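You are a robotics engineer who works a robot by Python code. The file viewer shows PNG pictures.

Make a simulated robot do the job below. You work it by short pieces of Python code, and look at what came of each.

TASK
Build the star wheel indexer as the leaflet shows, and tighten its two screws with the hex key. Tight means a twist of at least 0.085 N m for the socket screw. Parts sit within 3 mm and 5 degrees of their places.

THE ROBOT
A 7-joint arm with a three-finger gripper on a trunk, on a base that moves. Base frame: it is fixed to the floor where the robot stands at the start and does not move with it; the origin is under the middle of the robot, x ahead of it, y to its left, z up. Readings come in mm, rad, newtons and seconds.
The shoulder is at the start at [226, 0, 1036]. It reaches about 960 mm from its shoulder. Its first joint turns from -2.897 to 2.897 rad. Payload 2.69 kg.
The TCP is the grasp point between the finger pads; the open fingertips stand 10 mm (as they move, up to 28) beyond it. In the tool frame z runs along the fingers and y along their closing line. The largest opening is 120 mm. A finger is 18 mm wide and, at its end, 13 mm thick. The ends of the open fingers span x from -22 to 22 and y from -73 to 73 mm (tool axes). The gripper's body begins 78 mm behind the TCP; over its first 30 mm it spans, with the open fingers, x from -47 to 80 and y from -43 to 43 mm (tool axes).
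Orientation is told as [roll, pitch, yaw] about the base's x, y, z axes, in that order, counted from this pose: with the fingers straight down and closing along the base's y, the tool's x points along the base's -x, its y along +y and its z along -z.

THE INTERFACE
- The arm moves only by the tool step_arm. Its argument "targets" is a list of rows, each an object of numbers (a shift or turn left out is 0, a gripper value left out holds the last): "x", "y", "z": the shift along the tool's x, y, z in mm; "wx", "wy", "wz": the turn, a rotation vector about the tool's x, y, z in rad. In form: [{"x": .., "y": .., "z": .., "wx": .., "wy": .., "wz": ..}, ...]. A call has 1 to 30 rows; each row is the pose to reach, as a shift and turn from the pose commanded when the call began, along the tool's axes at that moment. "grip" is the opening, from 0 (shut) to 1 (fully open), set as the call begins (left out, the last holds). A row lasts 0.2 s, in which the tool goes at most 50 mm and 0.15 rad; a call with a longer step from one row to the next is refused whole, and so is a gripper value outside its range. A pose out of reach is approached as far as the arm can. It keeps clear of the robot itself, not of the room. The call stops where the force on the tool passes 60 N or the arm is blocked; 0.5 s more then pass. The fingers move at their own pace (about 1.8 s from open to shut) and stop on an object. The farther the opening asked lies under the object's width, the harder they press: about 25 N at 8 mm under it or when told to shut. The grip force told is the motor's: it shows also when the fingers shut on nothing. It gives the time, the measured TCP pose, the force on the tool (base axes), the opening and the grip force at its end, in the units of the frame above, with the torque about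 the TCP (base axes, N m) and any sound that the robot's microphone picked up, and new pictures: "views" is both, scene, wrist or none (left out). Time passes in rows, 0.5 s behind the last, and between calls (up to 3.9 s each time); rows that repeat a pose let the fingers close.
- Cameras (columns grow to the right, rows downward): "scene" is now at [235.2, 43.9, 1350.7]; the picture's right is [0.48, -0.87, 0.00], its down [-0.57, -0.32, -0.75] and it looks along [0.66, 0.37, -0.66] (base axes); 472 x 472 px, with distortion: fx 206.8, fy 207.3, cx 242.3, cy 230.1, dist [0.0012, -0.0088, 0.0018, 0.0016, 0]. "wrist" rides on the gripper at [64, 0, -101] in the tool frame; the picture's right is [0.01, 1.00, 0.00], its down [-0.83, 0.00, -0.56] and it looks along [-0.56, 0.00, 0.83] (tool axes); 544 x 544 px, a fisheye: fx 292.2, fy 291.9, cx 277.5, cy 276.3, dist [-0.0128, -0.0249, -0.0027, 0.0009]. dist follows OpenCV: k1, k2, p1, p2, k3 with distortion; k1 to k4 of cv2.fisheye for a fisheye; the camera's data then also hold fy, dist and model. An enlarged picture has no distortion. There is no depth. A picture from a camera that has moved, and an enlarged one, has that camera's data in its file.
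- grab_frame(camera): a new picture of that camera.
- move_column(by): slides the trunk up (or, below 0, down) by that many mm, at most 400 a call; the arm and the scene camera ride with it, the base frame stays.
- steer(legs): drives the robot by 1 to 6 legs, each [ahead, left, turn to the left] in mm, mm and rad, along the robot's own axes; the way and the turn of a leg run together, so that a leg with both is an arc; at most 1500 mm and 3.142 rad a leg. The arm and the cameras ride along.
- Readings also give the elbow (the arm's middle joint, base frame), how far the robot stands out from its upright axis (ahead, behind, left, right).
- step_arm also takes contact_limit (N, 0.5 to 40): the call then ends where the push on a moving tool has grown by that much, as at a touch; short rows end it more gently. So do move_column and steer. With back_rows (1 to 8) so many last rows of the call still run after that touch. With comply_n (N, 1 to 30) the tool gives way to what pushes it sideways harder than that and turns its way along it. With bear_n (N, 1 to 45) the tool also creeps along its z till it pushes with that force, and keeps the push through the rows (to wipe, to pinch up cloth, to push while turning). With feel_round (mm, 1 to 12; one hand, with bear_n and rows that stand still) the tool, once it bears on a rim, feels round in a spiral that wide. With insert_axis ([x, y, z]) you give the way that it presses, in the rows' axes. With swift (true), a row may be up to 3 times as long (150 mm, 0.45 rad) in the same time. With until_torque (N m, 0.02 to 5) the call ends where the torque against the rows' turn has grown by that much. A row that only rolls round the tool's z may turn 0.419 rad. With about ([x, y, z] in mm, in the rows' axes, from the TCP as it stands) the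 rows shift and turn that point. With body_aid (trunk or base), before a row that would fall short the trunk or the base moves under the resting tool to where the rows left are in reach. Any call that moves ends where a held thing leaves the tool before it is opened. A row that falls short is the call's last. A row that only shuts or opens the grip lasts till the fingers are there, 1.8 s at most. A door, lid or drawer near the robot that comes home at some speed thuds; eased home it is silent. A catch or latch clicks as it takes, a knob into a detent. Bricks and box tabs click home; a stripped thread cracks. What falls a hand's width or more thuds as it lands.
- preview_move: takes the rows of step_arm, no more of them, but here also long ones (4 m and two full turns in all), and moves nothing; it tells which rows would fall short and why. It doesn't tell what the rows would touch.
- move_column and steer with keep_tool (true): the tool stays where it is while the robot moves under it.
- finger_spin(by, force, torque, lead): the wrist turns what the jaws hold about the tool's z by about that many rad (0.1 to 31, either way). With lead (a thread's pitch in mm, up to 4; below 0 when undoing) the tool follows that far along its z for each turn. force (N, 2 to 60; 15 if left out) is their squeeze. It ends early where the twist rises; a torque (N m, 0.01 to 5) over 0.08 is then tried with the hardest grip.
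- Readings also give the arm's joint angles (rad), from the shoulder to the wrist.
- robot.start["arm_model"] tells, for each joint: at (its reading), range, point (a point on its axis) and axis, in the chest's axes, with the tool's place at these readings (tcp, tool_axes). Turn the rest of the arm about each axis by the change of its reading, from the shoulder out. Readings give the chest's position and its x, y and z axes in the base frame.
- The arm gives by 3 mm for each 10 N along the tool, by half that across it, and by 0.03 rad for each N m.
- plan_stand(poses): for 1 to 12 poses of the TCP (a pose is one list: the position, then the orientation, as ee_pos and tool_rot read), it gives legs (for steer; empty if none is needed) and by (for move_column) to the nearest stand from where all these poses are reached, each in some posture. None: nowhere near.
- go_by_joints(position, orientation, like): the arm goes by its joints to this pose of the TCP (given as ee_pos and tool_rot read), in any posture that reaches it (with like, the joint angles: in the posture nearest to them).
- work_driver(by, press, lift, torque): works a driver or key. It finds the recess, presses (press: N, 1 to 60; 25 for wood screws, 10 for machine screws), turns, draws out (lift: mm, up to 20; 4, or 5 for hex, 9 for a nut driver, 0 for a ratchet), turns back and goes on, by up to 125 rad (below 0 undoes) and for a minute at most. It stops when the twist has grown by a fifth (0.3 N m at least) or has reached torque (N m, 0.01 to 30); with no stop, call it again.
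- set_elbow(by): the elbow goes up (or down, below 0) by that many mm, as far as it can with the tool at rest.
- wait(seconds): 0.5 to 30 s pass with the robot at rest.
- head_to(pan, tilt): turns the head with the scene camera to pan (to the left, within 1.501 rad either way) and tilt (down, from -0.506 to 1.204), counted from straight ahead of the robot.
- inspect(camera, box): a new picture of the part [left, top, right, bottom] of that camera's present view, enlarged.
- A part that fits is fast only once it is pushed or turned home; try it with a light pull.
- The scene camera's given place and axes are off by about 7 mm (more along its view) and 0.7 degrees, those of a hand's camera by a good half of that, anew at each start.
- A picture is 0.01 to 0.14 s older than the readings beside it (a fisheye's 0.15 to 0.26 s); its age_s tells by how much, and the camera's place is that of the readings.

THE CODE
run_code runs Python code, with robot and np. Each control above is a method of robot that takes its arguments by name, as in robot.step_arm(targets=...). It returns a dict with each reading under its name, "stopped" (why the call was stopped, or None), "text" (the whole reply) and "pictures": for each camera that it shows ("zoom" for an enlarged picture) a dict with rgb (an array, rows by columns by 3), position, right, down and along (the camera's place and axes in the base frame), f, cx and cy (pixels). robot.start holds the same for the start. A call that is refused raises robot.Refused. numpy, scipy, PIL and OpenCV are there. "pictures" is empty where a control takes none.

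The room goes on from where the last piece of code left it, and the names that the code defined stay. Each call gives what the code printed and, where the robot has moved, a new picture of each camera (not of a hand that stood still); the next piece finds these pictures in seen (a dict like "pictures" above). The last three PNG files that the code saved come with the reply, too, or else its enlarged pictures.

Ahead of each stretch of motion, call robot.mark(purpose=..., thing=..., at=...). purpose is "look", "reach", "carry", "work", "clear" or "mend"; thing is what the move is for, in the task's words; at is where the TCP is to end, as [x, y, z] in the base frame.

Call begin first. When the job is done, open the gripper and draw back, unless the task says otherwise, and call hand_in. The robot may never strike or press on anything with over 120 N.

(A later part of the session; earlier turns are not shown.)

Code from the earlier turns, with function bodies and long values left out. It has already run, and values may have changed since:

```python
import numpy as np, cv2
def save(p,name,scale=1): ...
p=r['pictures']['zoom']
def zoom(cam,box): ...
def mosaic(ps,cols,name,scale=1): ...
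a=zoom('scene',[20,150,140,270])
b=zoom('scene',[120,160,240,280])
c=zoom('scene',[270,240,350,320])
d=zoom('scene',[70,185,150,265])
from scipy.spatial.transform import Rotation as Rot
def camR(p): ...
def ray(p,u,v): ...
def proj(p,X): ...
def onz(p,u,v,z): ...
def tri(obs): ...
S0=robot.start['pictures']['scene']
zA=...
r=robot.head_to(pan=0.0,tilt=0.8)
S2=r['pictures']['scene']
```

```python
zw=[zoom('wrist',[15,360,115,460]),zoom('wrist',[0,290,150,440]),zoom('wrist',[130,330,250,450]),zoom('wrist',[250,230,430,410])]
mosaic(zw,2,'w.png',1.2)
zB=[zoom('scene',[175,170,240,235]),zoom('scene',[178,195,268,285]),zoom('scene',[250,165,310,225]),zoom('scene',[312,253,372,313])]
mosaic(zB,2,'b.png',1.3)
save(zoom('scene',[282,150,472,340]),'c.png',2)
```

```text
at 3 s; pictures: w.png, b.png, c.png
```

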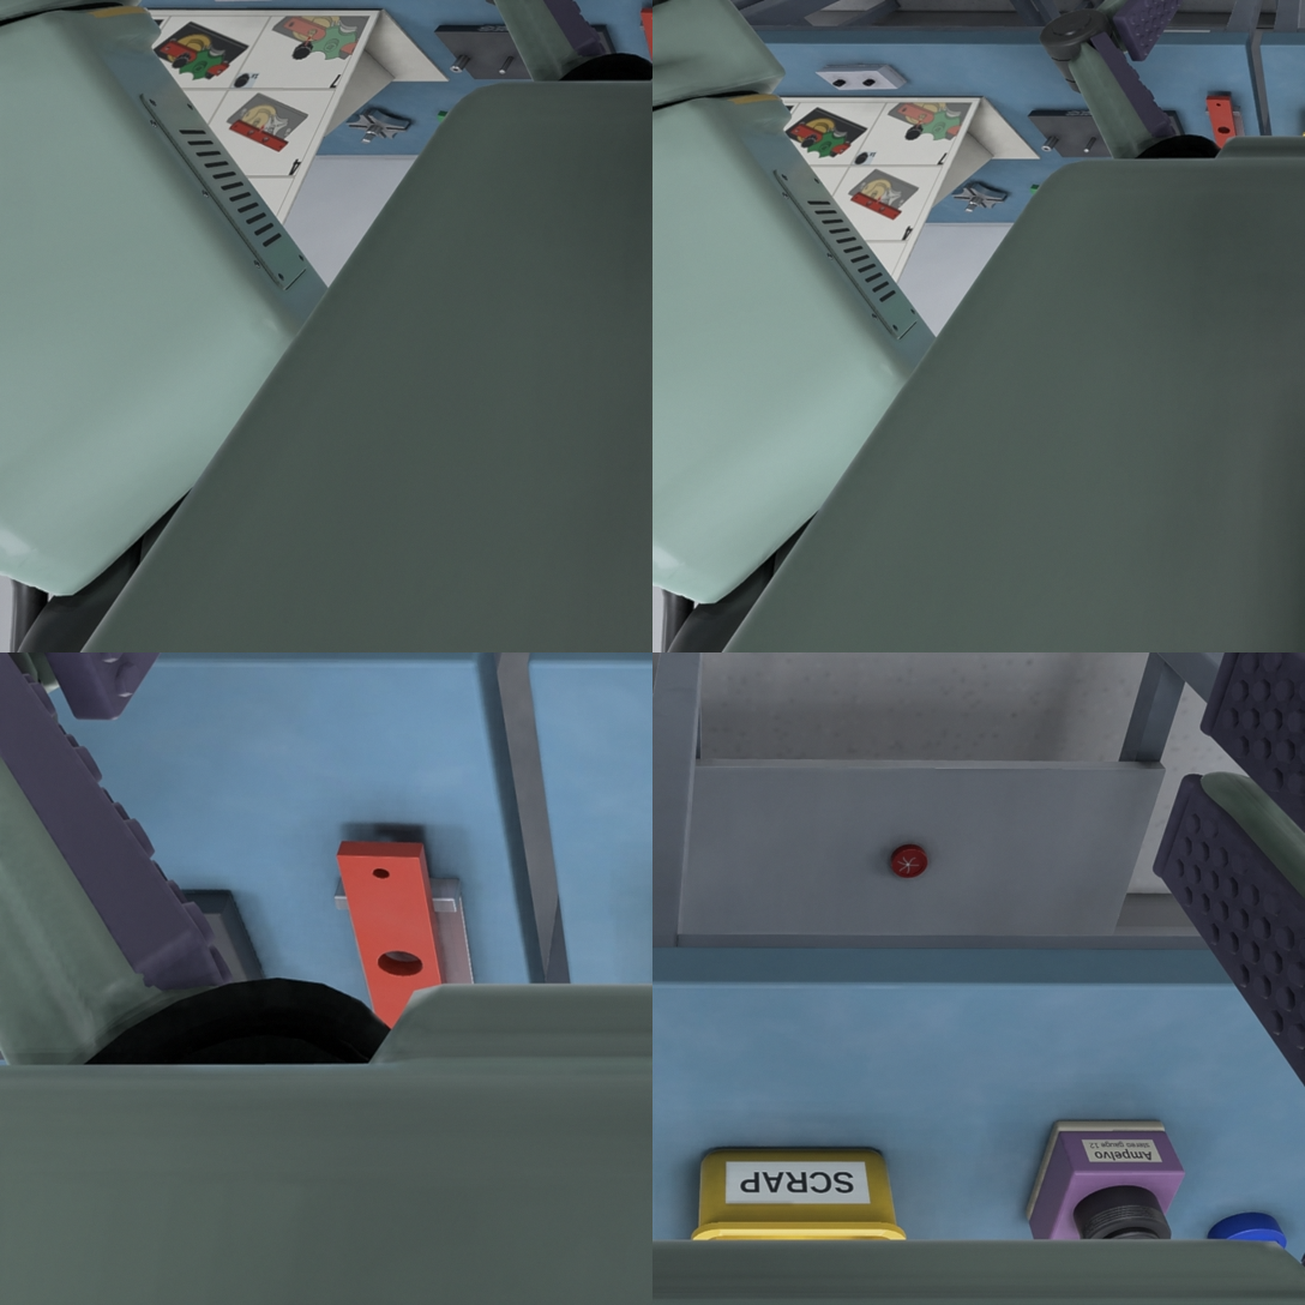

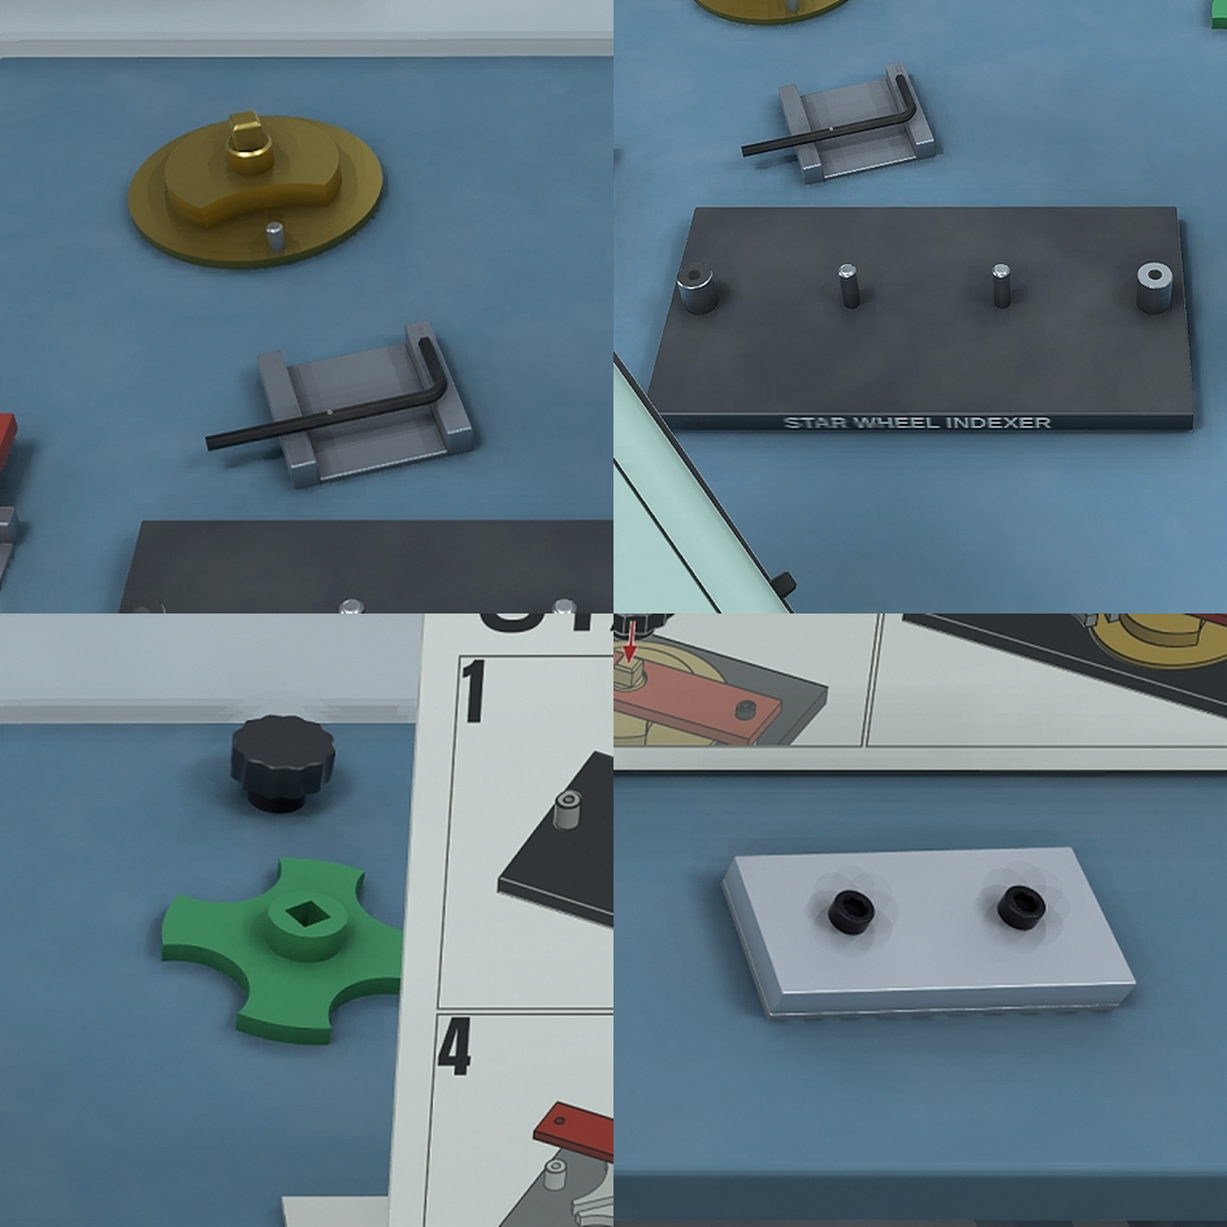

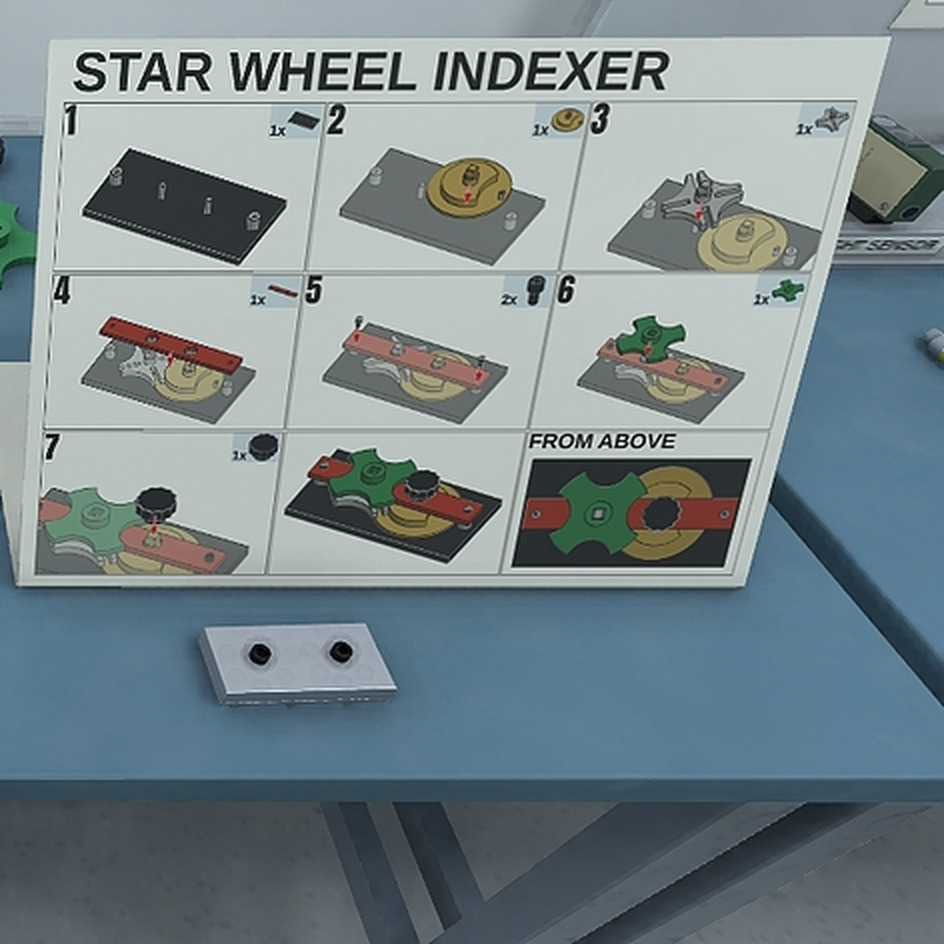

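```python
TH=0.205
RW=Rot.from_euler('z',TH).as_matrix()
def W(X): return np.array(X,float)@RW      # base -> work
def B(X): return np.array(X,float)@RW.T    # work -> base
def mp(ps,cols,scale,x,y):
    h,w=ps[0]['rgb'].shape[:2]
    X=(x+0.5)/scale-0.5; Y=(y+0.5)/scale-0.5
    i=int(X//w); j=int(Y//h)
    return ps[j*cols+i],X-i*w,Y-j*h
A=lambda x,y: mp(zA,2,1.3,x,y); Bm=lambda x,y: mp(zB,2,1.3,x,y); Wm=lambda x,y: mp(zw,2,1.2,x,y)
T0=lambda x,y: mp([a,b,c,d],2,1.3,x,y)
def show(n,obs):
    X,e=tri(obs); print(n,W(X),e); return X
show('screw1',[T0(199,851),A(969,966),Bm(853,906)])
show('screw2',[T0(318,877),A(1172,1057),Bm(1024,901)])
show('blockFL',[T0(130,899),A(868,1005),Bm(780,993)])
show('standoffL',[T0(998,277),Bm(694,275)])
show('standoffR',[A(1150,333),Bm(1155,274),Wm(456,68)])
show('pinR',[A(965,260),Bm(1001,270),Wm(501,71)])
show('plateFR',[A(1147,513),Bm(1193,415),Wm(436,34)])
show('tablecornerFL',[T0(662,459),Wm(497,660)])
for z in (835,):
    for n,q in dict(plateFRb=Bm(1193,430),drive=Bm(256,190),keyrestFL=Bm(297,488),keyrestFR=Bm(474,452),green=Bm(300,960),knob=Bm(277,798),backedge=Bm(300,58),leafbackL=Bm(283,1197),star=Wm(378,124),star2=Wm(979,198),leafbackL2=Wm(448,80),leafFL=Wm(383,10),front=Bm(900,1172)).items():
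        print(n,W(onz(*q,z)))
lz=zoom('scene',[282,150,472,340])
print('leafFL',W(onz(lz,16/2,586/2,835)),'leafFR',W(onz(lz,746/2,588/2,835)))
L0=robot.start['pictures']['scene']
show('leafTL',[(lz,50/2,40/2),(p,30,39)])
show('leafTR',[(lz,891/2,37/2),(p,456,83)])
print('robot',W([80.1,220.8,0]),'tcp',W(r['ee_pos']))
```

```text
screw1 [649.61 -42.35 863.08] [0.71, 2.22, 1.57]
screw2 [651.01 -86.61 862.92] [0.96, 2.31, 1.42]
blockFL [629.9  -21.32 852.77] [2.68, 3.35, 0.71]
standoffL [805.69 364.74 869.19] [0.2, 0.2]
standoffR [806.08 154.46 875.02] [1.18, 3.93, 4.67]
pinR [804.59 224.8  879.24] [1.71, 4.01, 5.55]
plateFR [742.26 141.23 856.81] [2.96, 6.03, 8.84]
tablecornerFL [604.98 525.43 826.4 ] [5.23, 5.23]
plateFRb [743.27 137.67 835.  ]
drive [1097.05  371.    835.  ]
keyrestFL [902.65 328.84 835.  ]
keyrestFR [922.94 262.84 835.  ]
green [1036.17   51.99  835.  ]
knob [1150.37   47.77  835.  ]
backedge [1208.03  364.66  835.  ]
leafbackL [900.98  74.66 835.  ]
star [1100.79 -175.32  835.  ]
star2 [1112.28 -183.46  835.  ]
leafbackL2 [927.62  53.6  835.  ]
leafFL [730.13  56.37 835.  ]
front [590.65 -44.87 835.  ]
leafFL [707.53  75.7  835.  ] leafFR [ 706.54 -357.63  835.  ]
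leafTL [ 851.96   77.93 1104.98] [0.08, 0.08]
leafTR [ 845.47 -336.03 1111.87] [1.87, 1.87]
robot [123.37 199.87   0.  ] tcp [ 335.63  630.78 1068.3 ]
at 3 s; pictures: 037_zoom.png
```

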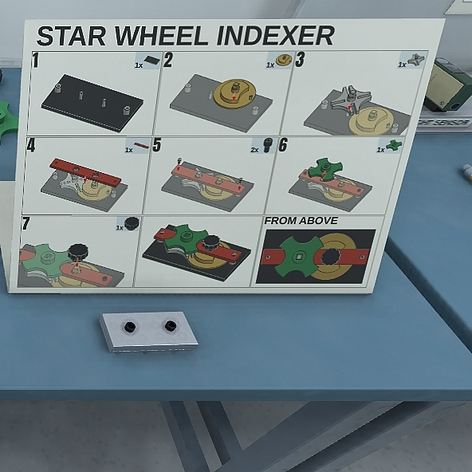

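```python
w1=robot.grab_frame(camera='wrist')['pictures']['wrist']
for q in [(205,100),(135,110),(138,57),(202,45)]:
    print(W(onz(w1,*q,0))-W([80.1,220.8,0]))
zf=[zoom('wrist',[0,0,240,240]),zoom('wrist',[390,205,540,355]),zoom('wrist',[55,225,195,365])]
mosaic(zf,2,'w.png',1.2)
AM=robot.start['arm_model']
q0=np.array(AM['at']); PT=np.array(AM['point'],float); AX=np.array(AM['axis'],float); AX/=np.linalg.norm(AX,axis=1)[:,None]
RNG=np.array(AM['range']); TC=np.array(AM['tcp']); TA=np.array(AM['tool_axes']).T
def fk(q):
    R=np.eye(3); t=np.zeros(3); pts=[]
    for i in range(7):
        pts.append(R@PT[i]+t)
        Ri=Rot.from_rotvec(AX[i]*(q[i]-q0[i])).as_matrix()
        t=R@(PT[i]-Ri@PT[i])+t; R=R@Ri
    return R@TC+t,R@TA,np.array(pts)
print(fk(np.zeros(7)))
R0=np.diag([-1.,1,-1])
def Rtool(rpy): return Rot.from_euler('xyz',rpy).as_matrix()@R0
def rpy_of(R): return Rot.from_matrix(R@R0.T).as_euler('xyz')
for pose in ([1085,370,870],[1080,-160,870],[1140,50,870]):
    print(robot.plan_stand(poses=[list(B(pose))+[0,0,TH]])['text'])
```

```text
[111.54 149.11   0.  ]
[ 106.56 -158.85    0.  ]
[-140.57 -138.63    0.  ]
[-134.38  139.44    0.  ]
(array([  99.89,   -0.06, -955.34]), array([[-1.,  0., -0.],
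       [ 0.,  1., -0.],
       [ 0., -0., -1.]]), array([[ 100.  ,    0.  ,  100.  ],
       [ 100.  ,    0.  ,    0.  ],
       [  99.97,    0.01, -108.02],
       [ 135.27,   -0.01, -359.98],
       [  99.91,   -0.02, -475.15],
       [  99.95,   -0.01, -719.94],
       [  99.96,   -0.02, -789.94]]))
legs: [[225.0, 0.0, 0.0]]
by: 0.0
legs: [[225.0, -150.0, 0.0]]
by: 0.0
legs: [[225.0, -75.0, 0.0]]
by: 0.0
at 3 s; pictures: scene, wrist, w.png
```

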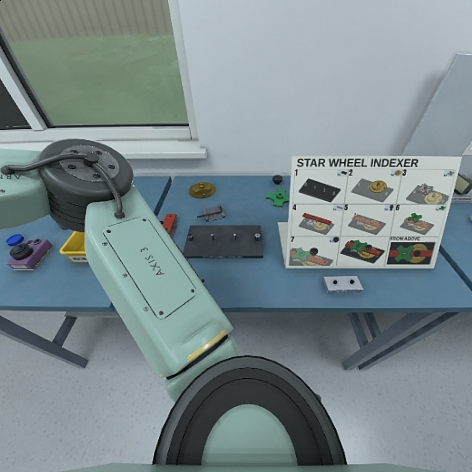

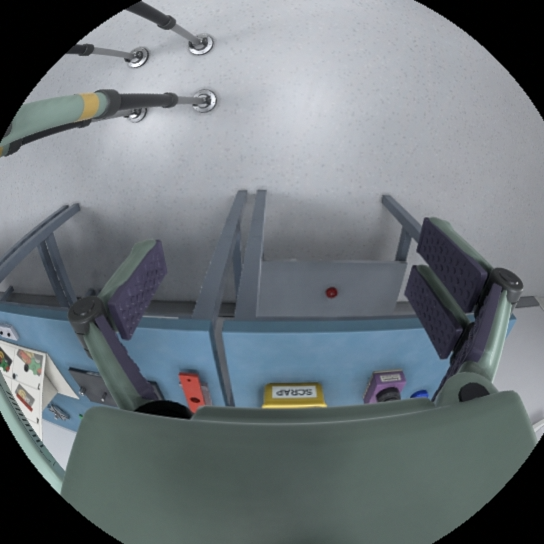

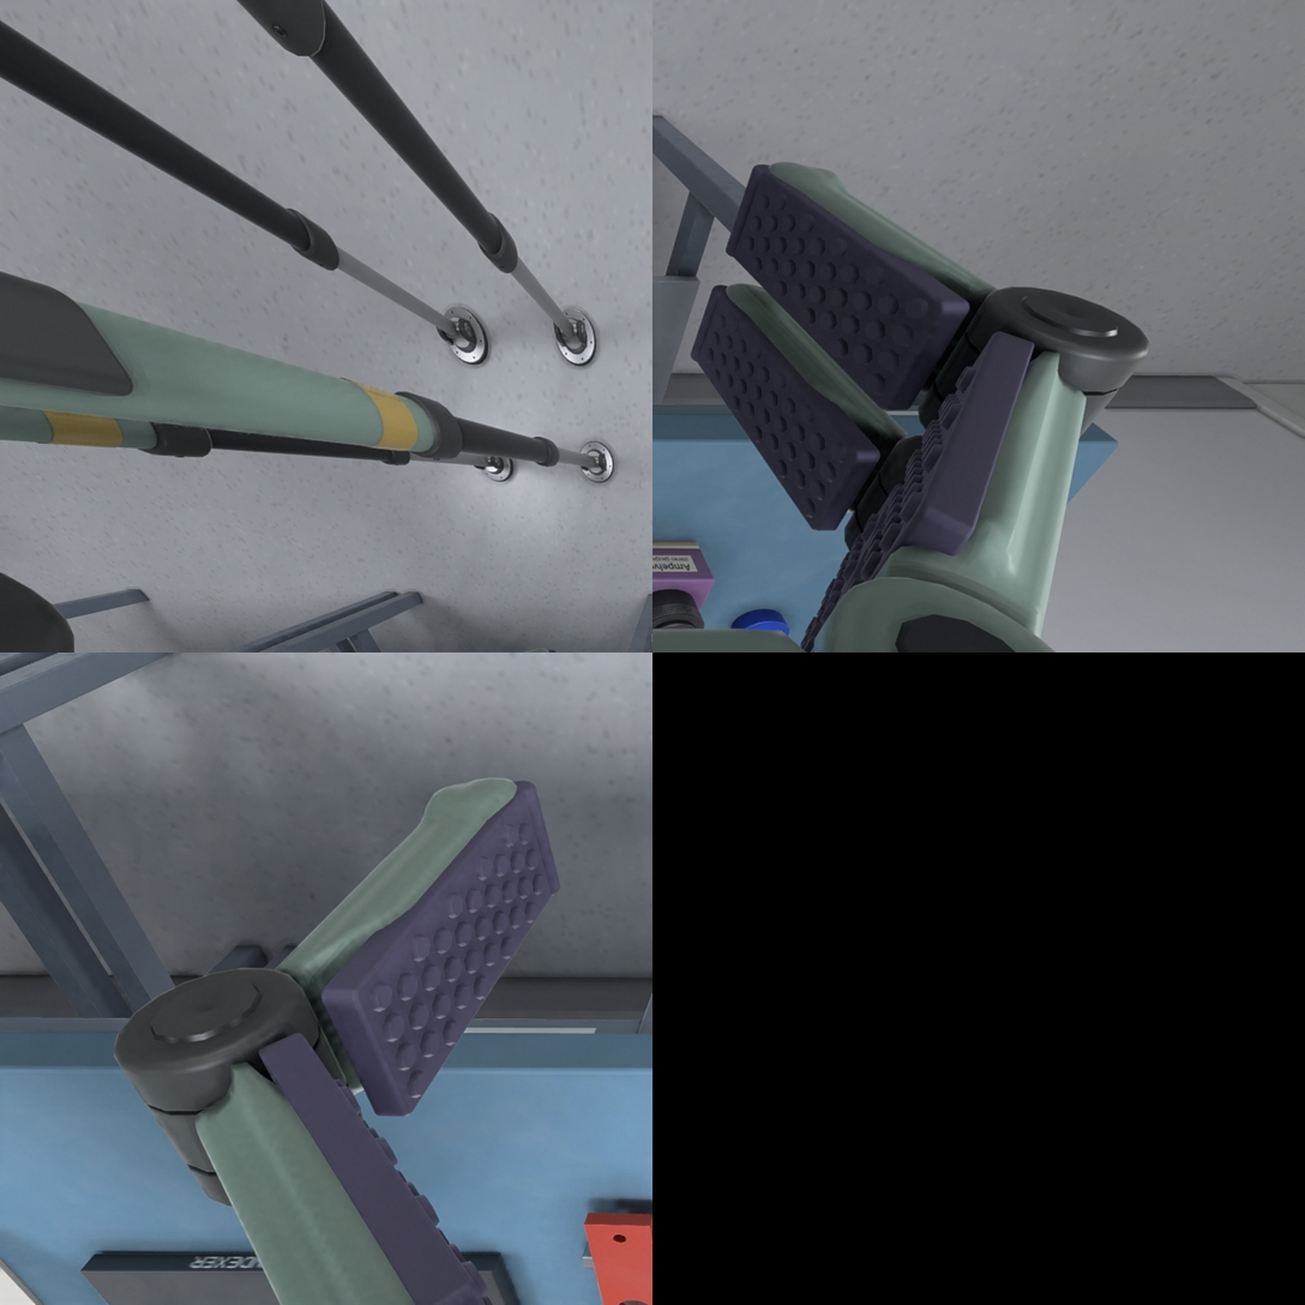

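```python
st=r
def toolpose(s): return np.array(s['ee_pos'],float),Rtool(s['tool_rot'])
def ray_tool(p,u,v,s):
    o,d=ray(p,u,v); t,R=toolpose(s); return (o-t)@R,d@R
F=lambda x,y: mp(zf,2,1.2,x,y)
def ony(q,y,s):
    o,d=ray_tool(*q,s); return o+d*(y-o[1])/d[1]
print(ray_tool(w1,w1['cx'],w1['cy'],st))
for q in [(753,167),(727,250),(962,305),(893,408),(713,289),(692,357),(862,455),(811,527)]:
    print(ony(F(*q),60,st))
for q in [(534,787),(559,887),(355,993),(412,1112)]:
    print(ony(F(*q),-60,st))
print(w1['position'],w1['right'],w1['down'],w1['along'],st['ee_pos'],st['tool_rot'])
```

```text
(array([  62.8,   -0.8, -100.6]), array([-0.56,  0.  ,  0.83]))
[22.75 60.    3.34]
[ 7.35 60.    2.91]
[ 25.32  60.   -42.65]
[  9.93  60.   -41.7 ]
[-1.07 60.    3.24]
[-16.7   60.     2.73]
[  1.49  60.   -41.24]
[-14.43  60.   -39.91]
[  0.   -60.    24.59]
[-18.66 -60.    24.32]
[  1.8  -60.   -28.04]
[-17.09 -60.   -27.49]
[ 138.9  672.2 1168.9] [-0.21  0.98 -0.  ] [0.81 0.17 0.56] [ 0.54  0.11 -0.83] [200.2, 685.9, 1068.3] [0.002, 0.0, 0.204]
at 3 s; pictures: none, as the robot has not moved
```

```python
def Rw(yaw=0,pitch=0,roll=0):  # tool orientation in work axes
    return Rot.from_euler('xyz',[roll,pitch,yaw]).as_matrix()@R0
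def jac(q):
    p,R,pts=fk(q); J=np.zeros((6,7)); Rr=np.eye(3)
    for i in range(7):
        ax=Rr@AX[i]; J[:3,i]=np.cross(ax,p-pts[i])/300; J[3:,i]=ax
        Rr=Rr@Rot.from_rotvec(AX[i]*(q[i]-q0[i])).as_matrix()
    return p,R,pts,J
def ik(pc,Rc,q,it=60,bias=None):
    q=np.array(q,float)
    for k in range(it):
        p,R,pts,J=jac(q)
        e=np.r_[(pc-p)/300,Rot.from_matrix(Rc@R.T).as_rotvec()]
        n=np.linalg.norm(e)
        if n<1e-4 and bias is None: break
        if n>0.15: e*=0.15/n
        Jp=J.T@np.linalg.inv(J@J.T+1e-4*np.eye(6))
        dq=Jp@e
        if bias is not None and k<it-8: dq+=(np.eye(7)-Jp@J)@bias(q)
        q=np.clip(q+dq,RNG[:,0],RNG[:,1])
    p,R,pts=fk(q)
    return q,np.linalg.norm(pc-p),np.linalg.norm(Rot.from_matrix(Rc@R.T).as_rotvec()),pts
LEAF=np.array([[707+143*s,v,835+275*s] for s in np.linspace(0,1,15) for v in np.linspace(-355,78,23)])
def segd(P,a_,b_):
    d_=b_-a_; t=np.clip((P-a_)@d_/(d_@d_),0,1); return np.linalg.norm(P-(a_+t[:,None]*d_),axis=1).min()
def clear(pts,ch,tcp):
    P=pts+ch
    return [int(segd(LEAF,P[1],P[3])),int(segd(LEAF,P[3],P[5])),int(segd(LEAF,P[5],tcp))]
def elbow_up(q):
    g=np.zeros(7); z0=fk(q)[2][3][2]
    for i in range(4):
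        qq=q.copy(); qq[i]+=1e-3; g[i]=(fk(qq)[2][3][2]-z0)/1e-3
    return g/1500
poses=dict(drive=(1085,370,865),plate=(805,260,880),star=(1080,-160,860),bridge=(800,467,860),s1=(650,-42,870),s2=(650,-87,870),dial=(1025,53,860),knob=(1140,50,860))
for stand in [(272,200),(272,100),(272,0),(272,-60)]:
    ch=np.array([stand[0]+126,stand[1],1036.])
    print('stand',stand)
    for n,P in poses.items():
        P=np.array(P,float)
        q,e1,e2,pts=ik(P-ch,Rw(),q0,it=90)
        q2,f1,f2,pts2=ik(P-ch,Rw(),q,it=60,bias=elbow_up)
        print(' ',n,round(e1),q,(pts[3]+ch).round(),clear(pts,ch,P),'| up',round(f1),q2,(pts2[3]+ch).round(),clear(pts2,ch,P))
```

```text
stand (272, 200)
  drive 0 [ 0.35  1.5  -1.3   1.31 -1.72  1.81 -2.21] [ 848.  109. 1019.] [41, 51, 375] | up 50 [ 0.08  2.16 -2.53  1.32 -0.53  1.09 -2.54] [ 813.  196. 1213.] [159, 159, 379]
  plate 0 [ 0.92  1.32 -1.19  2.41 -1.46  2.01 -1.67] [738. -59. 960.] [30, 30, 182] | up 72 [ 1.19  2.16 -1.59  2.39 -0.62  0.85 -2.35] [ 641.  -65. 1237.] [244, 101, 139]
  star 0 [ 0.97  1.61 -1.44  0.83 -1.64  1.69 -3.  ] [ 731.  -76. 1053.] [80, 5, 230] | up 0 [ 0.9   1.9  -2.15  0.83 -0.94  1.41 -3.  ] [ 736.  -54. 1134.] [112, 14, 230]
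  bridge 0 [ 0.33  1.49 -1.36  2.14 -1.52  1.79 -1.33] [ 850.  118. 1015.] [50, 59, 389] | up 179 [ 0.08  2.16 -2.16  2.2  -0.42  0.82 -1.95] [ 809.  205. 1221.] [171, 173, 390]
  s1 192 [0.38 0.99 0.53 2.23 0.94 2.01 0.29] [787.  66. 864.] [10, 9, 66] | up 61 [-0.45  2.16  1.51  2.48  0.77  0.85  1.39] [ 781.  298. 1239.] [252, 136, 66]
  s2 0 [-0.02  1.3   1.22  2.38  1.51  2.01  0.81] [849. 173. 951.] [100, 14, 67] | up 89 [-0.19  2.16  1.71  2.36  0.59  0.83  1.47] [ 800.  221. 1233.] [192, 114, 67]
  dial 0 [ 1.    1.33 -1.17  1.61 -1.82  1.97 -2.64] [716. -79. 963.] [51, 7, 175] | up 135 [ 0.73  2.16 -2.48  1.67 -0.52  0.95 -3.  ] [ 747.    7. 1214.] [146, 12, 206]
  knob 0 [ 0.7   1.46 -1.18  1.03 -1.87  1.84 -2.88] [ 793.   -7. 1010.] [8, 5, 290] | up 0 [ 0.56  2.06 -2.41  1.03 -0.67  1.25 -3.  ] [ 789.   43. 1183.] [95, 56, 290]
stand (272, 100)
  drive 0 [ 0.11  1.56 -1.36  1.11 -1.68  1.75 -2.16] [ 860.   94. 1039.] [18, 45, 375] | up 0 [-0.14  2.15 -2.57  1.11 -0.51  1.18 -2.45] [ 809.  163. 1209.] [134, 136, 375]
  plate 0 [ 0.6   1.37 -1.22  2.31 -1.49  1.97 -1.45] [810. -73. 975.] [8, 1, 182] | up 97 [ 0.71  2.16 -1.77  2.29 -0.55  0.86 -2.1 ] [ 750.  -70. 1232.] [157, 68, 163]
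  star 0 [ 0.95  1.43 -1.17  1.16 -1.87  1.87 -3.  ] [ 732. -173.  999.] [53, 8, 230] | up 0 [ 0.9   2.02 -2.15  1.16 -0.9   1.29 -3.  ] [ 728. -142. 1176.] [138, 38, 230]
  bridge 0 [ 0.06  1.57 -1.42  1.89 -1.52  1.72 -1.31] [ 859.  114. 1041.] [35, 55, 389] | up 216 [-0.35  2.16 -2.46  2.01 -0.39  0.83 -1.88] [ 784.  230. 1215.] [188, 195, 370]
  s1 41 [ 2.    1.27 -1.16  2.57 -1.32  2.01 -2.42] [ 382. -230.  944.] [279, 159, 66] | up 79 [ 2.45  2.16 -1.28  2.57 -0.94  0.98 -2.94] [ 294. -113. 1246.] [279, 200, 66]
  s2 17 [ 2.09  1.27 -1.18  2.57 -1.38  2.01 -2.62] [ 355. -219.  943.] [279, 170, 67] | up 29 [ 2.35  2.16 -1.4   2.57 -1.1   1.11 -2.92] [ 316. -135. 1242.] [279, 177, 67]
  dial 0 [ 0.86  1.34 -1.2   1.68 -1.78  1.96 -2.41] [ 753. -147.  965.] [21, 8, 175] | up 170 [ 0.54  2.16 -2.52  1.77 -0.46  0.9  -2.86] [ 778.  -44. 1214.] [125, 12, 207]
  knob 0 [ 0.6   1.46 -1.21  1.12 -1.83  1.84 -2.68] [ 813.  -76. 1008.] [8, 14, 290] | up 0 [ 0.37  2.15 -2.57  1.12 -0.52  1.17 -2.95] [ 800.    2. 1209.] [111, 78, 290]
stand (272, 0)
  drive 0 [-0.2   1.61 -1.42  0.74 -1.66  1.7  -2.21] [ 844.  104. 1056.] [18, 33, 375] | up 0 [-0.36  1.98 -2.57  0.74 -0.54  1.34 -2.39] [ 811.  140. 1152.] [84, 84, 375]
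  plate 0 [ 0.33  1.5  -1.3   2.13 -1.49  1.84 -1.34] [ 849.  -86. 1019.] [10, 6, 182] | up 163 [ 0.18  2.16 -2.07  2.17 -0.42  0.87 -1.97] [ 806.  -24. 1223.] [119, 54, 183]
  star 0 [ 0.88  1.39 -1.17  1.35 -1.86  1.91 -2.76] [ 749. -255.  984.] [31, 8, 230] | up 28 [ 0.71  2.16 -2.4   1.35 -0.65  1.11 -3.  ] [ 751. -185. 1216.] [144, 56, 234]
  bridge 0 [-0.21  1.62 -1.47  1.57 -1.53  1.68 -1.36] [ 842.  110. 1056.] [23, 37, 389] | up 142 [-0.59  2.16 -2.55  1.63 -0.45  0.95 -1.8 ] [ 748.  192. 1213.] [179, 184, 380]
  s1 78 [ 1.61  1.25 -1.1   2.57 -1.21  2.01 -1.88] [ 517. -347.  937.] [215, 115, 66] | up 205 [ 2.84  2.16 -0.61  2.57 -0.44  0.97 -3.  ] [ 235. -104. 1261.] [278, 293, 66]
  s2 66 [ 1.82  1.26 -1.13  2.57 -1.25  2.01 -2.15] [ 442. -344.  940.] [278, 137, 67] | up 158 [ 2.73  2.16 -0.95  2.57 -0.66  0.94 -3.  ] [ 246. -140. 1254.] [278, 264, 67]
  dial 0 [ 0.68  1.37 -1.23  1.68 -1.74  1.93 -2.21] [ 794. -199.  976.] [9, 16, 175] | up 171 [ 0.35  2.16 -2.52  1.77 -0.45  0.9  -2.67] [ 801.  -88. 1213.] [114, 23, 205]
  knob 0 [ 0.46  1.48 -1.25  1.12 -1.8   1.82 -2.51] [ 836. -128. 1015.] [6, 32, 290] | up 0 [ 0.22  2.15 -2.57  1.12 -0.52  1.17 -2.8 ] [ 812.  -50. 1209.] [105, 81, 290]
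stand (272, -60)
  drive 1291 [ 1.39  2.16  0.72  0.03 -1.18  1.27 -3.  ] [ 525. -343. 1259.] [278, 357, 21] | up 233 [-0.62  1.77 -2.57  0.03 -2.86 -1.91  0.52] [ 778.  165. 1078.] [96, 99, 359]
  plate 0 [ 0.18  1.55 -1.35  1.99 -1.5   1.78 -1.32] [ 859.  -89. 1037.] [7, 5, 182] | up 205 [-0.12  2.16 -2.27  2.09 -0.37  0.88 -1.92] [ 804.    4. 1218.] [116, 60, 176]
  star 0 [ 0.82  1.39 -1.18  1.41 -1.83  1.91 -2.63] [ 765. -298.  983.] [16, 7, 230] | up 80 [ 0.56  2.16 -2.53  1.44 -0.52  1.03 -2.97] [ 776. -209. 1213.] [127, 47, 244]
  bridge 0 [-0.38  1.63 -1.49  1.33 -1.53  1.66 -1.42] [ 818.  107. 1061.] [28, 31, 389] | up 52 [-0.69  2.16 -2.53  1.34 -0.53  1.08 -1.77] [ 729.  155. 1213.] [176, 176, 389]
  s1 82 [ 1.23  1.24 -1.1   2.57 -1.19  2.01 -1.49] [ 643. -376.  936.] [105, 92, 66] | up 232 [ 2.86  2.16 -0.2   2.57 -0.15  0.98 -2.94] [ 232. -144. 1266.] [278, 318, 66]
  s2 81 [ 1.52  1.25 -1.1   2.57 -1.2   2.01 -1.78] [ 547. -404.  936.] [195, 107, 67] | up 215 [ 2.86  2.16 -0.5   2.57 -0.36  0.97 -2.99] [ 233. -155. 1263.] [278, 301, 67]
  dial 0 [ 0.57  1.41 -1.26  1.64 -1.72  1.89 -2.11] [ 817. -223.  988.] [7, 29, 175] | up 161 [ 0.22  2.16 -2.53  1.72 -0.45  0.92 -2.57] [ 809. -109. 1213.] [110, 30, 204]
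  knob 0 [ 0.35  1.51 -1.28  1.08 -1.77  1.79 -2.44] [ 848. -150. 1023.] [7, 40, 290] | up 0 [ 0.11  2.13 -2.57  1.08 -0.52  1.19 -2.71] [ 819.  -78. 1202.] [96, 77, 290]
at 3 s; pictures: none, as the robot has not moved
```

```python
def ik_fix(pc,Rc,q,j,val,it=80):
    q=np.array(q,float); q[j]=val; idx=[i for i in range(7) if i!=j]
    for k in range(it):
        p,R,pts,J=jac(q)
        e=np.r_[(pc-p)/300,Rot.from_matrix(Rc@R.T).as_rotvec()]
        n=np.linalg.norm(e)
        if n<1e-4: break
        if n>0.3: e*=0.3/n
        Js=J[:,idx]; q[idx]+=Js.T@np.linalg.solve(Js@Js.T+1e-4*np.eye(6),e)
    q[6]=(q[6]+np.pi)%(2*np.pi)-np.pi
    ok=n<1e-3 and np.all(q[:6]>=RNG[:6,0]) and np.all(q[:6]<=RNG[:6,1])
    return q,ok,pts
def clear(pts,ch,tcp):
    P=pts+ch
    return [int(segd(LEAF,P[1],P[3])),int(min(segd(LEAF,P[3],P[4]),segd(LEAF,P[4],P[5]))),int(segd(LEAF,P[5],tcp))]
def family(P,R,ch,side,vals=None):
    d=P-ch-np.array([100,0,0]); az=-np.arctan2(d[1],d[0])
    out=[]; q=np.array([az-side*0.7,1.6,side*1.5,1.5,side*1.5,1.6,0])
    for q3 in (np.arange(1.2,2.56,0.15) if vals is None else vals):
        qq,ok,pts=ik_fix(P-ch,R,q,2,side*q3)
        if ok: q=qq; out.append((qq,pts+ch,clear(pts,ch,P)))
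    return out
for us in (280,360):
  for vs in (300,200,100,0,-100):
    ch=np.array([us+126,vs,1036.])
    for n in ('star','dial','knob'):
        P=np.array(poses[n],float); s=''
        for side in (1,-1):
            fam=family(P,Rw(),ch,side)
            if fam:
                bst=max(fam,key=lambda t:min(t[2][:2])); s+=f" | side{side} {bst[2]} elb {bst[1][3].round()} q3 {bst[0][2]:.2f} q2 {bst[0][1]:.2f} q7 {bst[0][6]:.2f}"
        print(us,vs,n,s)
```

```text
280 300 star 
280 300 dial  | side1 [261, 157, 175] elb [859. 354. 981.] q3 1.20 q2 1.38 q7 1.97 | side-1 [195, 53, 175] elb [ 683.   39. 1213.] q3 -2.10 q2 2.13 q7 -3.02
280 300 knob  | side1 [205, 195, 290] elb [ 867.  281. 1042.] q3 1.35 q2 1.57 q7 2.34 | side-1 [92, 60, 290] elb [ 793.  123. 1167.] q3 -2.55 q2 2.02 q7 2.99
280 200 star  | side1 [69, 60, 230] elb [ 818.   77. 1172.] q3 2.55 q2 2.04 q7 2.35 | side-1 [115, 57, 230] elb [ 752.  -27. 1172.] q3 -2.55 q2 2.04 q7 2.81
280 200 dial  | side1 [216, 151, 175] elb [835. 334. 970.] q3 1.20 q2 1.35 q7 2.06 | side-1 [179, 53, 175] elb [ 698.  -55. 1206.] q3 -1.95 q2 2.10 q7 -2.73
280 200 knob  | side1 [183, 183, 290] elb [ 859.  275. 1061.] q3 1.50 q2 1.63 q7 2.37 | side-1 [106, 83, 290] elb [ 794.   56. 1201.] q3 -2.55 q2 2.13 q7 -3.11
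280 100 star  | side1 [100, 91, 230] elb [ 822.   67. 1209.] q3 2.40 q2 2.14 q7 2.36 | side-1 [148, 76, 230] elb [ 740. -115. 1209.] q3 -2.40 q2 2.14 q7 3.07
280 100 dial  | side1 [172, 139, 175] elb [798. 302. 964.] q3 1.20 q2 1.34 q7 2.21 | side-1 [160, 67, 175] elb [ 731. -118. 1217.] q3 -1.95 q2 2.13 q7 -2.53
280 100 knob  | side1 [147, 148, 290] elb [ 834.  242. 1092.] q3 1.65 q2 1.74 q7 2.48 | side-1 [105, 86, 290] elb [ 803.  -21. 1204.] q3 -2.40 q2 2.13 q7 -2.87
280 0 star  | side1 [92, 81, 230] elb [ 821.   71. 1198.] q3 2.10 q2 2.09 q7 2.33 | side-1 [141, 67, 230] elb [ 739. -224. 1198.] q3 -2.10 q2 2.09 q7 -2.87
280 0 dial  | side1 [137, 119, 175] elb [754. 253. 965.] q3 1.20 q2 1.34 q7 2.40 | side-1 [134, 78, 175] elb [ 768. -171. 1217.] q3 -1.95 q2 2.13 q7 -2.34
280 0 knob  | side1 [107, 103, 290] elb [ 807.  192. 1092.] q3 1.65 q2 1.74 q7 2.64 | side-1 [98, 88, 290] elb [ 818.  -73. 1204.] q3 -2.40 q2 2.13 q7 -2.71
280 -100 star  | side1 [115, 86, 230] elb [ 795.   30. 1211.] q3 2.10 q2 2.13 q7 2.47 | side-1 [134, 81, 230] elb [ 762. -287. 1211.] q3 -2.10 q2 2.13 q7 -2.68
280 -100 dial  | side1 [111, 84, 175] elb [714. 189. 970.] q3 1.20 q2 1.35 q7 2.63 | side-1 [104, 80, 175] elb [ 805. -213. 1205.] q3 -1.95 q2 2.10 q7 -2.17
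280 -100 knob  | side1 [106, 83, 290] elb [ 794.   44. 1201.] q3 2.55 q2 2.13 q7 3.11 | side-1 [90, 87, 290] elb [ 828.  -99. 1201.] q3 -2.55 q2 2.13 q7 -2.64
360 300 star  | side1 [114, 122, 230] elb [ 919.  159. 1040.] q3 1.35 q2 1.56 q7 1.94 | side-1 [93, 60, 230] elb [ 783.   30. 1175.] q3 -2.55 q2 2.05 q7 2.62
360 300 dial  | side1 [259, 171, 175] elb [931. 375. 959.] q3 1.20 q2 1.32 q7 1.75 | side-1 [185, 39, 175] elb [ 682.  -14. 1187.] q3 -1.80 q2 2.03 q7 -2.85
360 300 knob  | side1 [248, 248, 290] elb [ 945.  346. 1027.] q3 1.35 q2 1.52 q7 2.05 | side-1 [111, 89, 290] elb [ 798.   64. 1211.] q3 -2.25 q2 2.14 q7 -3.11
360 200 star  | side1 [105, 140, 230] elb [ 946.  174. 1063.] q3 1.50 q2 1.64 q7 1.85 | side-1 [142, 74, 230] elb [ 747.  -74. 1208.] q3 -2.25 q2 2.13 q7 2.96
360 200 dial  | side1 [209, 165, 175] elb [ 898.  381. 1011.] q3 1.35 q2 1.48 q7 1.84 | side-1 [170, 58, 175] elb [ 714.  -89. 1212.] q3 -1.80 q2 2.10 q7 -2.62
360 200 knob  | side1 [200, 227, 290] elb [ 914.  332. 1109.] q3 1.65 q2 1.78 q7 2.15 | side-1 [107, 92, 290] elb [ 807.  -25. 1213.] q3 -2.10 q2 2.13 q7 -2.84
360 100 star  | side1 [73, 118, 230] elb [ 908.  143. 1194.] q3 1.95 q2 2.06 q7 2.00 | side-1 [144, 61, 230] elb [ 733. -190. 1194.] q3 -1.95 q2 2.06 q7 -2.97
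360 100 dial  | side1 [160, 151, 175] elb [ 843.  353. 1010.] q3 1.35 q2 1.48 q7 2.02 | side-1 [145, 78, 175] elb [ 759. -154. 1227.] q3 -1.80 q2 2.15 q7 -2.39
360 100 knob  | side1 [152, 193, 290] elb [ 872.  284. 1159.] q3 1.80 q2 1.94 q7 2.33 | side-1 [81, 80, 290] elb [ 832. -111. 1196.] q3 -1.95 q2 2.07 q7 -2.57
360 0 star  | side1 [77, 113, 230] elb [ 877.  113. 1219.] q3 1.95 q2 2.14 q7 2.12 | side-1 [143, 82, 230] elb [ 756. -262. 1219.] q3 -1.95 q2 2.14 q7 -2.75
360 0 dial  | side1 [130, 129, 175] elb [ 780.  304. 1010.] q3 1.35 q2 1.48 q7 2.24 | side-1 [113, 96, 175] elb [ 812. -209. 1226.] q3 -1.80 q2 2.15 q7 -2.16
360 0 knob  | side1 [121, 142, 290] elb [ 832.  211. 1196.] q3 1.95 q2 2.07 q7 2.57 | side-1 [66, 87, 290] elb [ 866. -164. 1196.] q3 -1.95 q2 2.07 q7 -2.39
360 -100 star  | side1 [71, 77, 230] elb [ 846.   99. 1191.] q3 1.80 q2 2.04 q7 2.21 | side-1 [99, 68, 230] elb [ 791. -355. 1190.] q3 -1.80 q2 2.04 q7 -2.46
360 -100 dial  | side1 [119, 96, 175] elb [ 723.  234. 1011.] q3 1.35 q2 1.48 q7 2.50 | side-1 [77, 99, 175] elb [ 865. -250. 1211.] q3 -1.80 q2 2.10 q7 -1.96
360 -100 knob  | side1 [109, 102, 290] elb [ 807.  125. 1213.] q3 2.10 q2 2.13 q7 2.84 | side-1 [69, 110, 290] elb [ 890. -183. 1213.] q3 -2.10 q2 2.13 q7 -2.31
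at 3 s; pictures: none, as the robot has not moved
```

```python
ch=np.array([123.4+126,200,1036.])
qn=np.array(st['joint angles']); p0=fk(qn)[0]
res=[]
for P in [(650,300,1050),(750,350,1050),(850,370,1050),(930,370,1030),(930,370,1100),(850,500,1080),(700,700,1080),(930,450,1080),(1000,370,1000)]:
    P=np.array(P,float)
    for qq,pts,cl in family(P,Rw(),ch,1,np.array([1.2,1.5,1.8])):
        dev=0; zmin=9e9; zmax=0; cm=999; ez=9e9
        for s in np.linspace(0,1,21):
            p_,R_,pts_=fk(qn+s*(qq-qn)); dev=max(dev,segd(p_[None],p0,P-ch)); zmin=min(zmin,p_[2]+ch[2]); zmax=max(zmax,p_[2]+ch[2]); cm=min(cm,min(clear(pts_,ch,p_+ch))); ez=min(ez,pts_[3][2]+ch[2])
        print(P,qq,'elb',pts[3].round(),'dev',int(dev),int(zmin),int(zmax),'leaf',cm,'elbz',int(ez))
```

```text
[ 750.  350. 1050.] [-1.38  1.97  1.2   1.83  1.07  1.79  2.56] elb [ 442.  514. 1189.] dev 464 1050 1338 leaf 210 elbz 1189
[ 850.  370. 1050.] [-1.08  1.83  1.2   1.46  1.33  1.96  2.67] elb [ 540.  489. 1142.] dev 469 1050 1382 leaf 180 elbz 1141
[ 850.  370. 1050.] [-1.15  2.11  1.5   1.46  1.03  1.69  2.78] elb [ 507.  466. 1224.] dev 537 1049 1404 leaf 136 elbz 1194
[ 930.  370. 1030.] [-0.84  1.77  1.2   1.12  1.55  1.99  2.82] elb [ 607.  440. 1119.] dev 489 1030 1421 leaf 164 elbz 1118
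[ 930.  370. 1030.] [-0.89  1.96  1.5   1.12  1.24  1.8   2.86] elb [ 586.  436. 1174.] dev 540 1029 1439 leaf 127 elbz 1174
[ 930.  370. 1030.] [-0.87  2.14  1.8   1.12  0.96  1.63  2.94] elb [ 573.  413. 1223.] dev 588 1029 1455 leaf 89 elbz 1194
[ 930.  370. 1100.] [-0.81  2.05  1.5   0.93  1.21  1.9   2.94] elb [ 594.  405. 1206.] dev 525 1067 1456 leaf 154 elbz 1194
[ 850.  500. 1080.] [-1.17  2.06  1.5   1.12  1.15  1.83  3.11] elb [ 506.  477. 1208.] dev 556 1067 1439 leaf 215 elbz 1194
[ 700.  700. 1080.] [-1.49  2.02  1.5   0.96  1.23  1.88 -2.68] elb [ 411.  519. 1195.] dev 588 1067 1454 leaf 333 elbz 1194
[ 930.  450. 1080.] [-0.84  2.    1.5   0.79  1.3   1.91  3.13] elb [ 593.  421. 1186.] dev 546 1067 1468 leaf 191 elbz 1186
[ 930.  450. 1080.] [-0.83  2.12  1.8   0.79  1.02  1.8  -3.1 ] elb [ 585.  407. 1216.] dev 582 1067 1479 leaf 159 elbz 1194
[1000.  370. 1000.] [-0.59  1.75  1.2   0.69  1.75  1.94  3.04] elb [ 660.  369. 1111.] dev 527 1000 1468 leaf 166 elbz 1111
[1000.  370. 1000.] [-0.61  1.85  1.5   0.69  1.44  1.83  3.04] elb [ 652.  370. 1138.] dev 558 999 1478 leaf 139 elbz 1138
[1000.  370. 1000.] [-0.61  1.96  1.8   0.69  1.15  1.73  3.07] elb [ 645.  363. 1165.] dev 588 999 1491 leaf 115 elbz 1164
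at 3 s; pictures: none, as the robot has not moved
```

```python
Pg=np.array([750,350,1050.]); qg=family(Pg,Rw(),ch,1,np.array([1.2]))[0][0]
def pathinfo(qa,qb):
    pa=fk(qa)[0]; pb=fk(qb)[0]; dev=0; sink=0; tc=999; L=0; pp=pa; hd=999
    for s in np.linspace(0,1,13):
        p_,R_,pts_=fk(qa+s*(qb-qa)); dev=max(dev,segd(p_[None],pa,pb)); sink=max(sink,min(pa[2],pb[2])-p_[2]); L+=np.linalg.norm(p_-pp); pp=p_
        for X in (pts_[3]+ch,p_+ch):
            tc=min(tc,np.hypot(max(594-X[0],0),max(X[2]-835,0)))
        hd=min(hd,segd(np.array([[60,0,300.]]),pts_[5],p_),segd(np.array([[60,0,300.]]),pts_[3],pts_[5]))
    return dev,sink,tc,L,hd
from scipy.optimize import minimize
def cost(x):
    a_=pathinfo(qn,x); b_=pathinfo(x,qg)
    return a_[3]+b_[3]+5*max(0,max(a_[0],b_[0])-120)+5*max(0,max(a_[1],b_[1])-20)+5*max(0,190-min(a_[2],b_[2]))+5*max(0,330-min(a_[4],b_[4]))+40*(np.sum((x-qn)**2)+np.sum((x-qg)**2))
x0=np.array([-1.2,1.28,0,1.65,0,1.85,1.0])
o=minimize(cost,x0,bounds=[(l+0.1,h-0.1) for l,h in RNG],method='L-BFGS-B',options=dict(maxiter=40,eps=1e-3))
qm=o.x; print(qm,pathinfo(qn,qm),pathinfo(qm,qg)); pm,Rm,ptm=fk(qm); print(pm+ch,ptm[3]+ch,ptm[5]+ch,Rm)
```

```text
[-1.68  0.78  0.07  1.64 -0.19  1.91  0.96] (np.float64(119.89868824226383), 0, np.float64(190.2372047358368), np.float64(400.50248283213375), np.float64(330.1195795823054)) (np.float64(120.01161671020243), 0, np.float64(215.00014941089603), np.float64(586.5640949338245), np.float64(330.11470692503076))
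[ 295.23  526.37 1138.44] [322.27 476.35 804.22] [ 320.83  742.61 1049.01] [[-0.83 -0.54 -0.11]
 [ 0.29 -0.27 -0.92]
 [ 0.47 -0.8   0.38]]
at 3 s; pictures: none, as the robot has not moved
```

```python
def cost(x):
    a_=pathinfo(qn,x); b_=pathinfo(x,qg); e=fk(x)[2][3]
    return a_[3]+b_[3]+5*max(0,max(a_[0],b_[0])-150)+5*max(0,max(a_[1],b_[1])-20)+5*max(0,190-min(a_[2],b_[2]))+5*max(0,350-min(a_[4],b_[4]))+40*(np.sum((x-qn)**2)+np.sum((x-qg)**2))+5*max(0,-150-e[2])
o=minimize(cost,qm,bounds=[(l+0.15,h-0.15) for l,h in RNG],method='Powell',options=dict(maxfev=900))
qm=o.x; print(qm,np.array(pathinfo(qn,qm)),np.array(pathinfo(qm,qg))); pm,Rm,ptm=fk(qm); print(pm+ch,ptm[3]+ch,ptm[5]+ch,Rm)
for qa,qb in ((qn,qm),(qm,qg)):
    for s in np.linspace(0,1,5):
        p_,R_,pts_=fk(qa+s*(qb-qa)); print((p_+ch).round(),(pts_[3]+ch).round(),R_[:,2])
```

```text
code16:5: OptimizeWarning: Initial guess is not within the specified bounds
  o=minimize(cost,qm,bounds=[(l+0.15,h-0.15) for l,h in RNG],method='Powell',options=dict(maxfev=900))
[-1.58  1.07  0.08  1.29 -0.19  1.86  0.98] [150.08   0.   216.34 448.1  350.  ] [150.08   0.   215.   644.77 357.93]
[ 332.97  609.98 1233.76] [350.45 532.06 892.61] [ 374.52  812.03 1120.34] [[-0.8  -0.57 -0.18]
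 [ 0.41 -0.31 -0.86]
 [ 0.43 -0.76  0.48]]
[ 335.  631. 1067.] [ 599.  408. 1195.] [-0. -0. -1.]
[ 218.  586. 1155.] [ 563.  478. 1126.] [-0.48 -0.2  -0.86]
[ 201.  540. 1244.] [ 501.  528. 1051.] [-0.69 -0.55 -0.47]
[ 259.  547. 1283.] [426. 548. 972.] [-0.55 -0.83  0.04]
[ 333.  610. 1234.] [350. 532. 893.] [-0.18 -0.86  0.48]
[ 333.  610. 1234.] [350. 532. 893.] [-0.18 -0.86  0.48]
[ 514.  490. 1289.] [377. 554. 969.] [ 0.03 -0.99  0.12]
[ 646.  377. 1239.] [ 403.  558. 1046.] [ 0.11 -0.91 -0.4 ]
[ 721.  327. 1139.] [ 426.  543. 1120.] [ 0.07 -0.55 -0.83]
[ 750.  350. 1050.] [ 442.  514. 1189.] [ 0.  0. -1.]
at 3 s; pictures: none, as the robot has not moved
```

```python
def chest(s): return np.array(s['chest position'],float),np.array(s['chest axes'],float).T
cp,cR=chest(st)
def brief(s):
    t,R=toolpose(s); Rw_=RW.T@R
    print('t',s['time_s'],'stop',s['stopped'],'| tcpW',W(t),'rpyW(deg)',np.degrees(rpy_of(Rw_)),'| w',s['width'],'gf',s['gripper_force'],'| F_W',W(s['force']),'T_W',W(s['ft_torque']),'| elbW',W(s['elbow']).round(),'q',np.array(s['joint angles']),'chestz',s['chest position'][2])
robot.mark(purpose='reach',thing='drive wheel',at=[float(x) for x in B(Pg)])
r=robot.go_by_joints(position=[float(x) for x in cp+cR@pm],orientation=[float(x) for x in rpy_of(cR@Rm)],like=[float(x) for x in qm]); brief(r)
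if r['stopped'] is None and abs(r['joint angles'][2])<0.7:
    r=robot.go_by_joints(position=[float(x) for x in B(Pg)],orientation=[0,0,TH],like=[float(x) for x in qg]); brief(r)
print(r['text'])
```

```text
Traceback (most recent call last):
  File "code17", line 8, in <module>
    r=robot.go_by_joints(position=[float(x) for x in cp+cR@pm],orientation=[float(x) for x in rpy_of(cR@Rm)],like=[float(x) for x in qm]); brief(r)
Refused: it found no way there; nothing moved
at 3 s; pictures: scene, wrist
```

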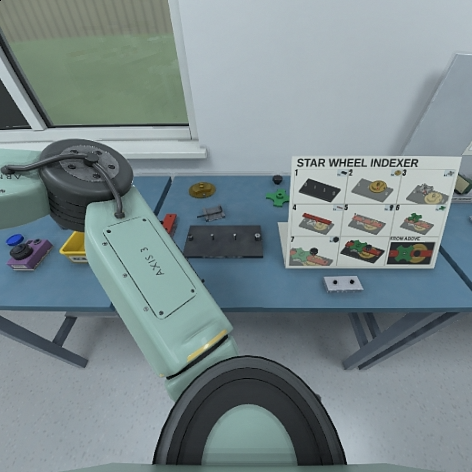

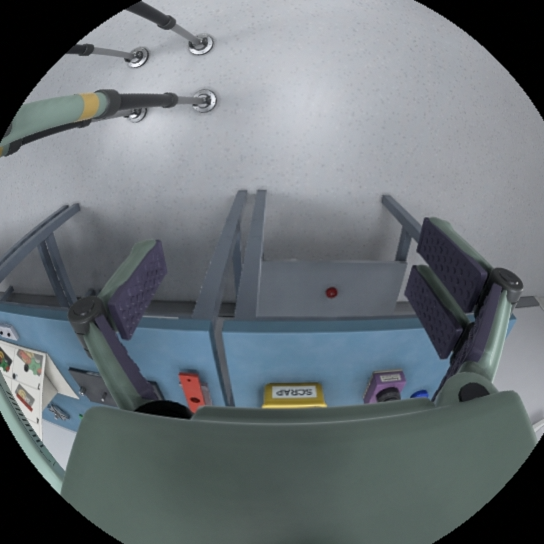

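```python
try:
    r=robot.go_by_joints(position=[float(x) for x in B(Pg)],orientation=[0,0,TH],like=[float(x) for x in qg]); brief(r); print(r['text'])
except robot.Refused as e: print('refused',e)
```

```text
refused it found no way there; nothing moved
at 3 s; pictures: scene, wrist
```

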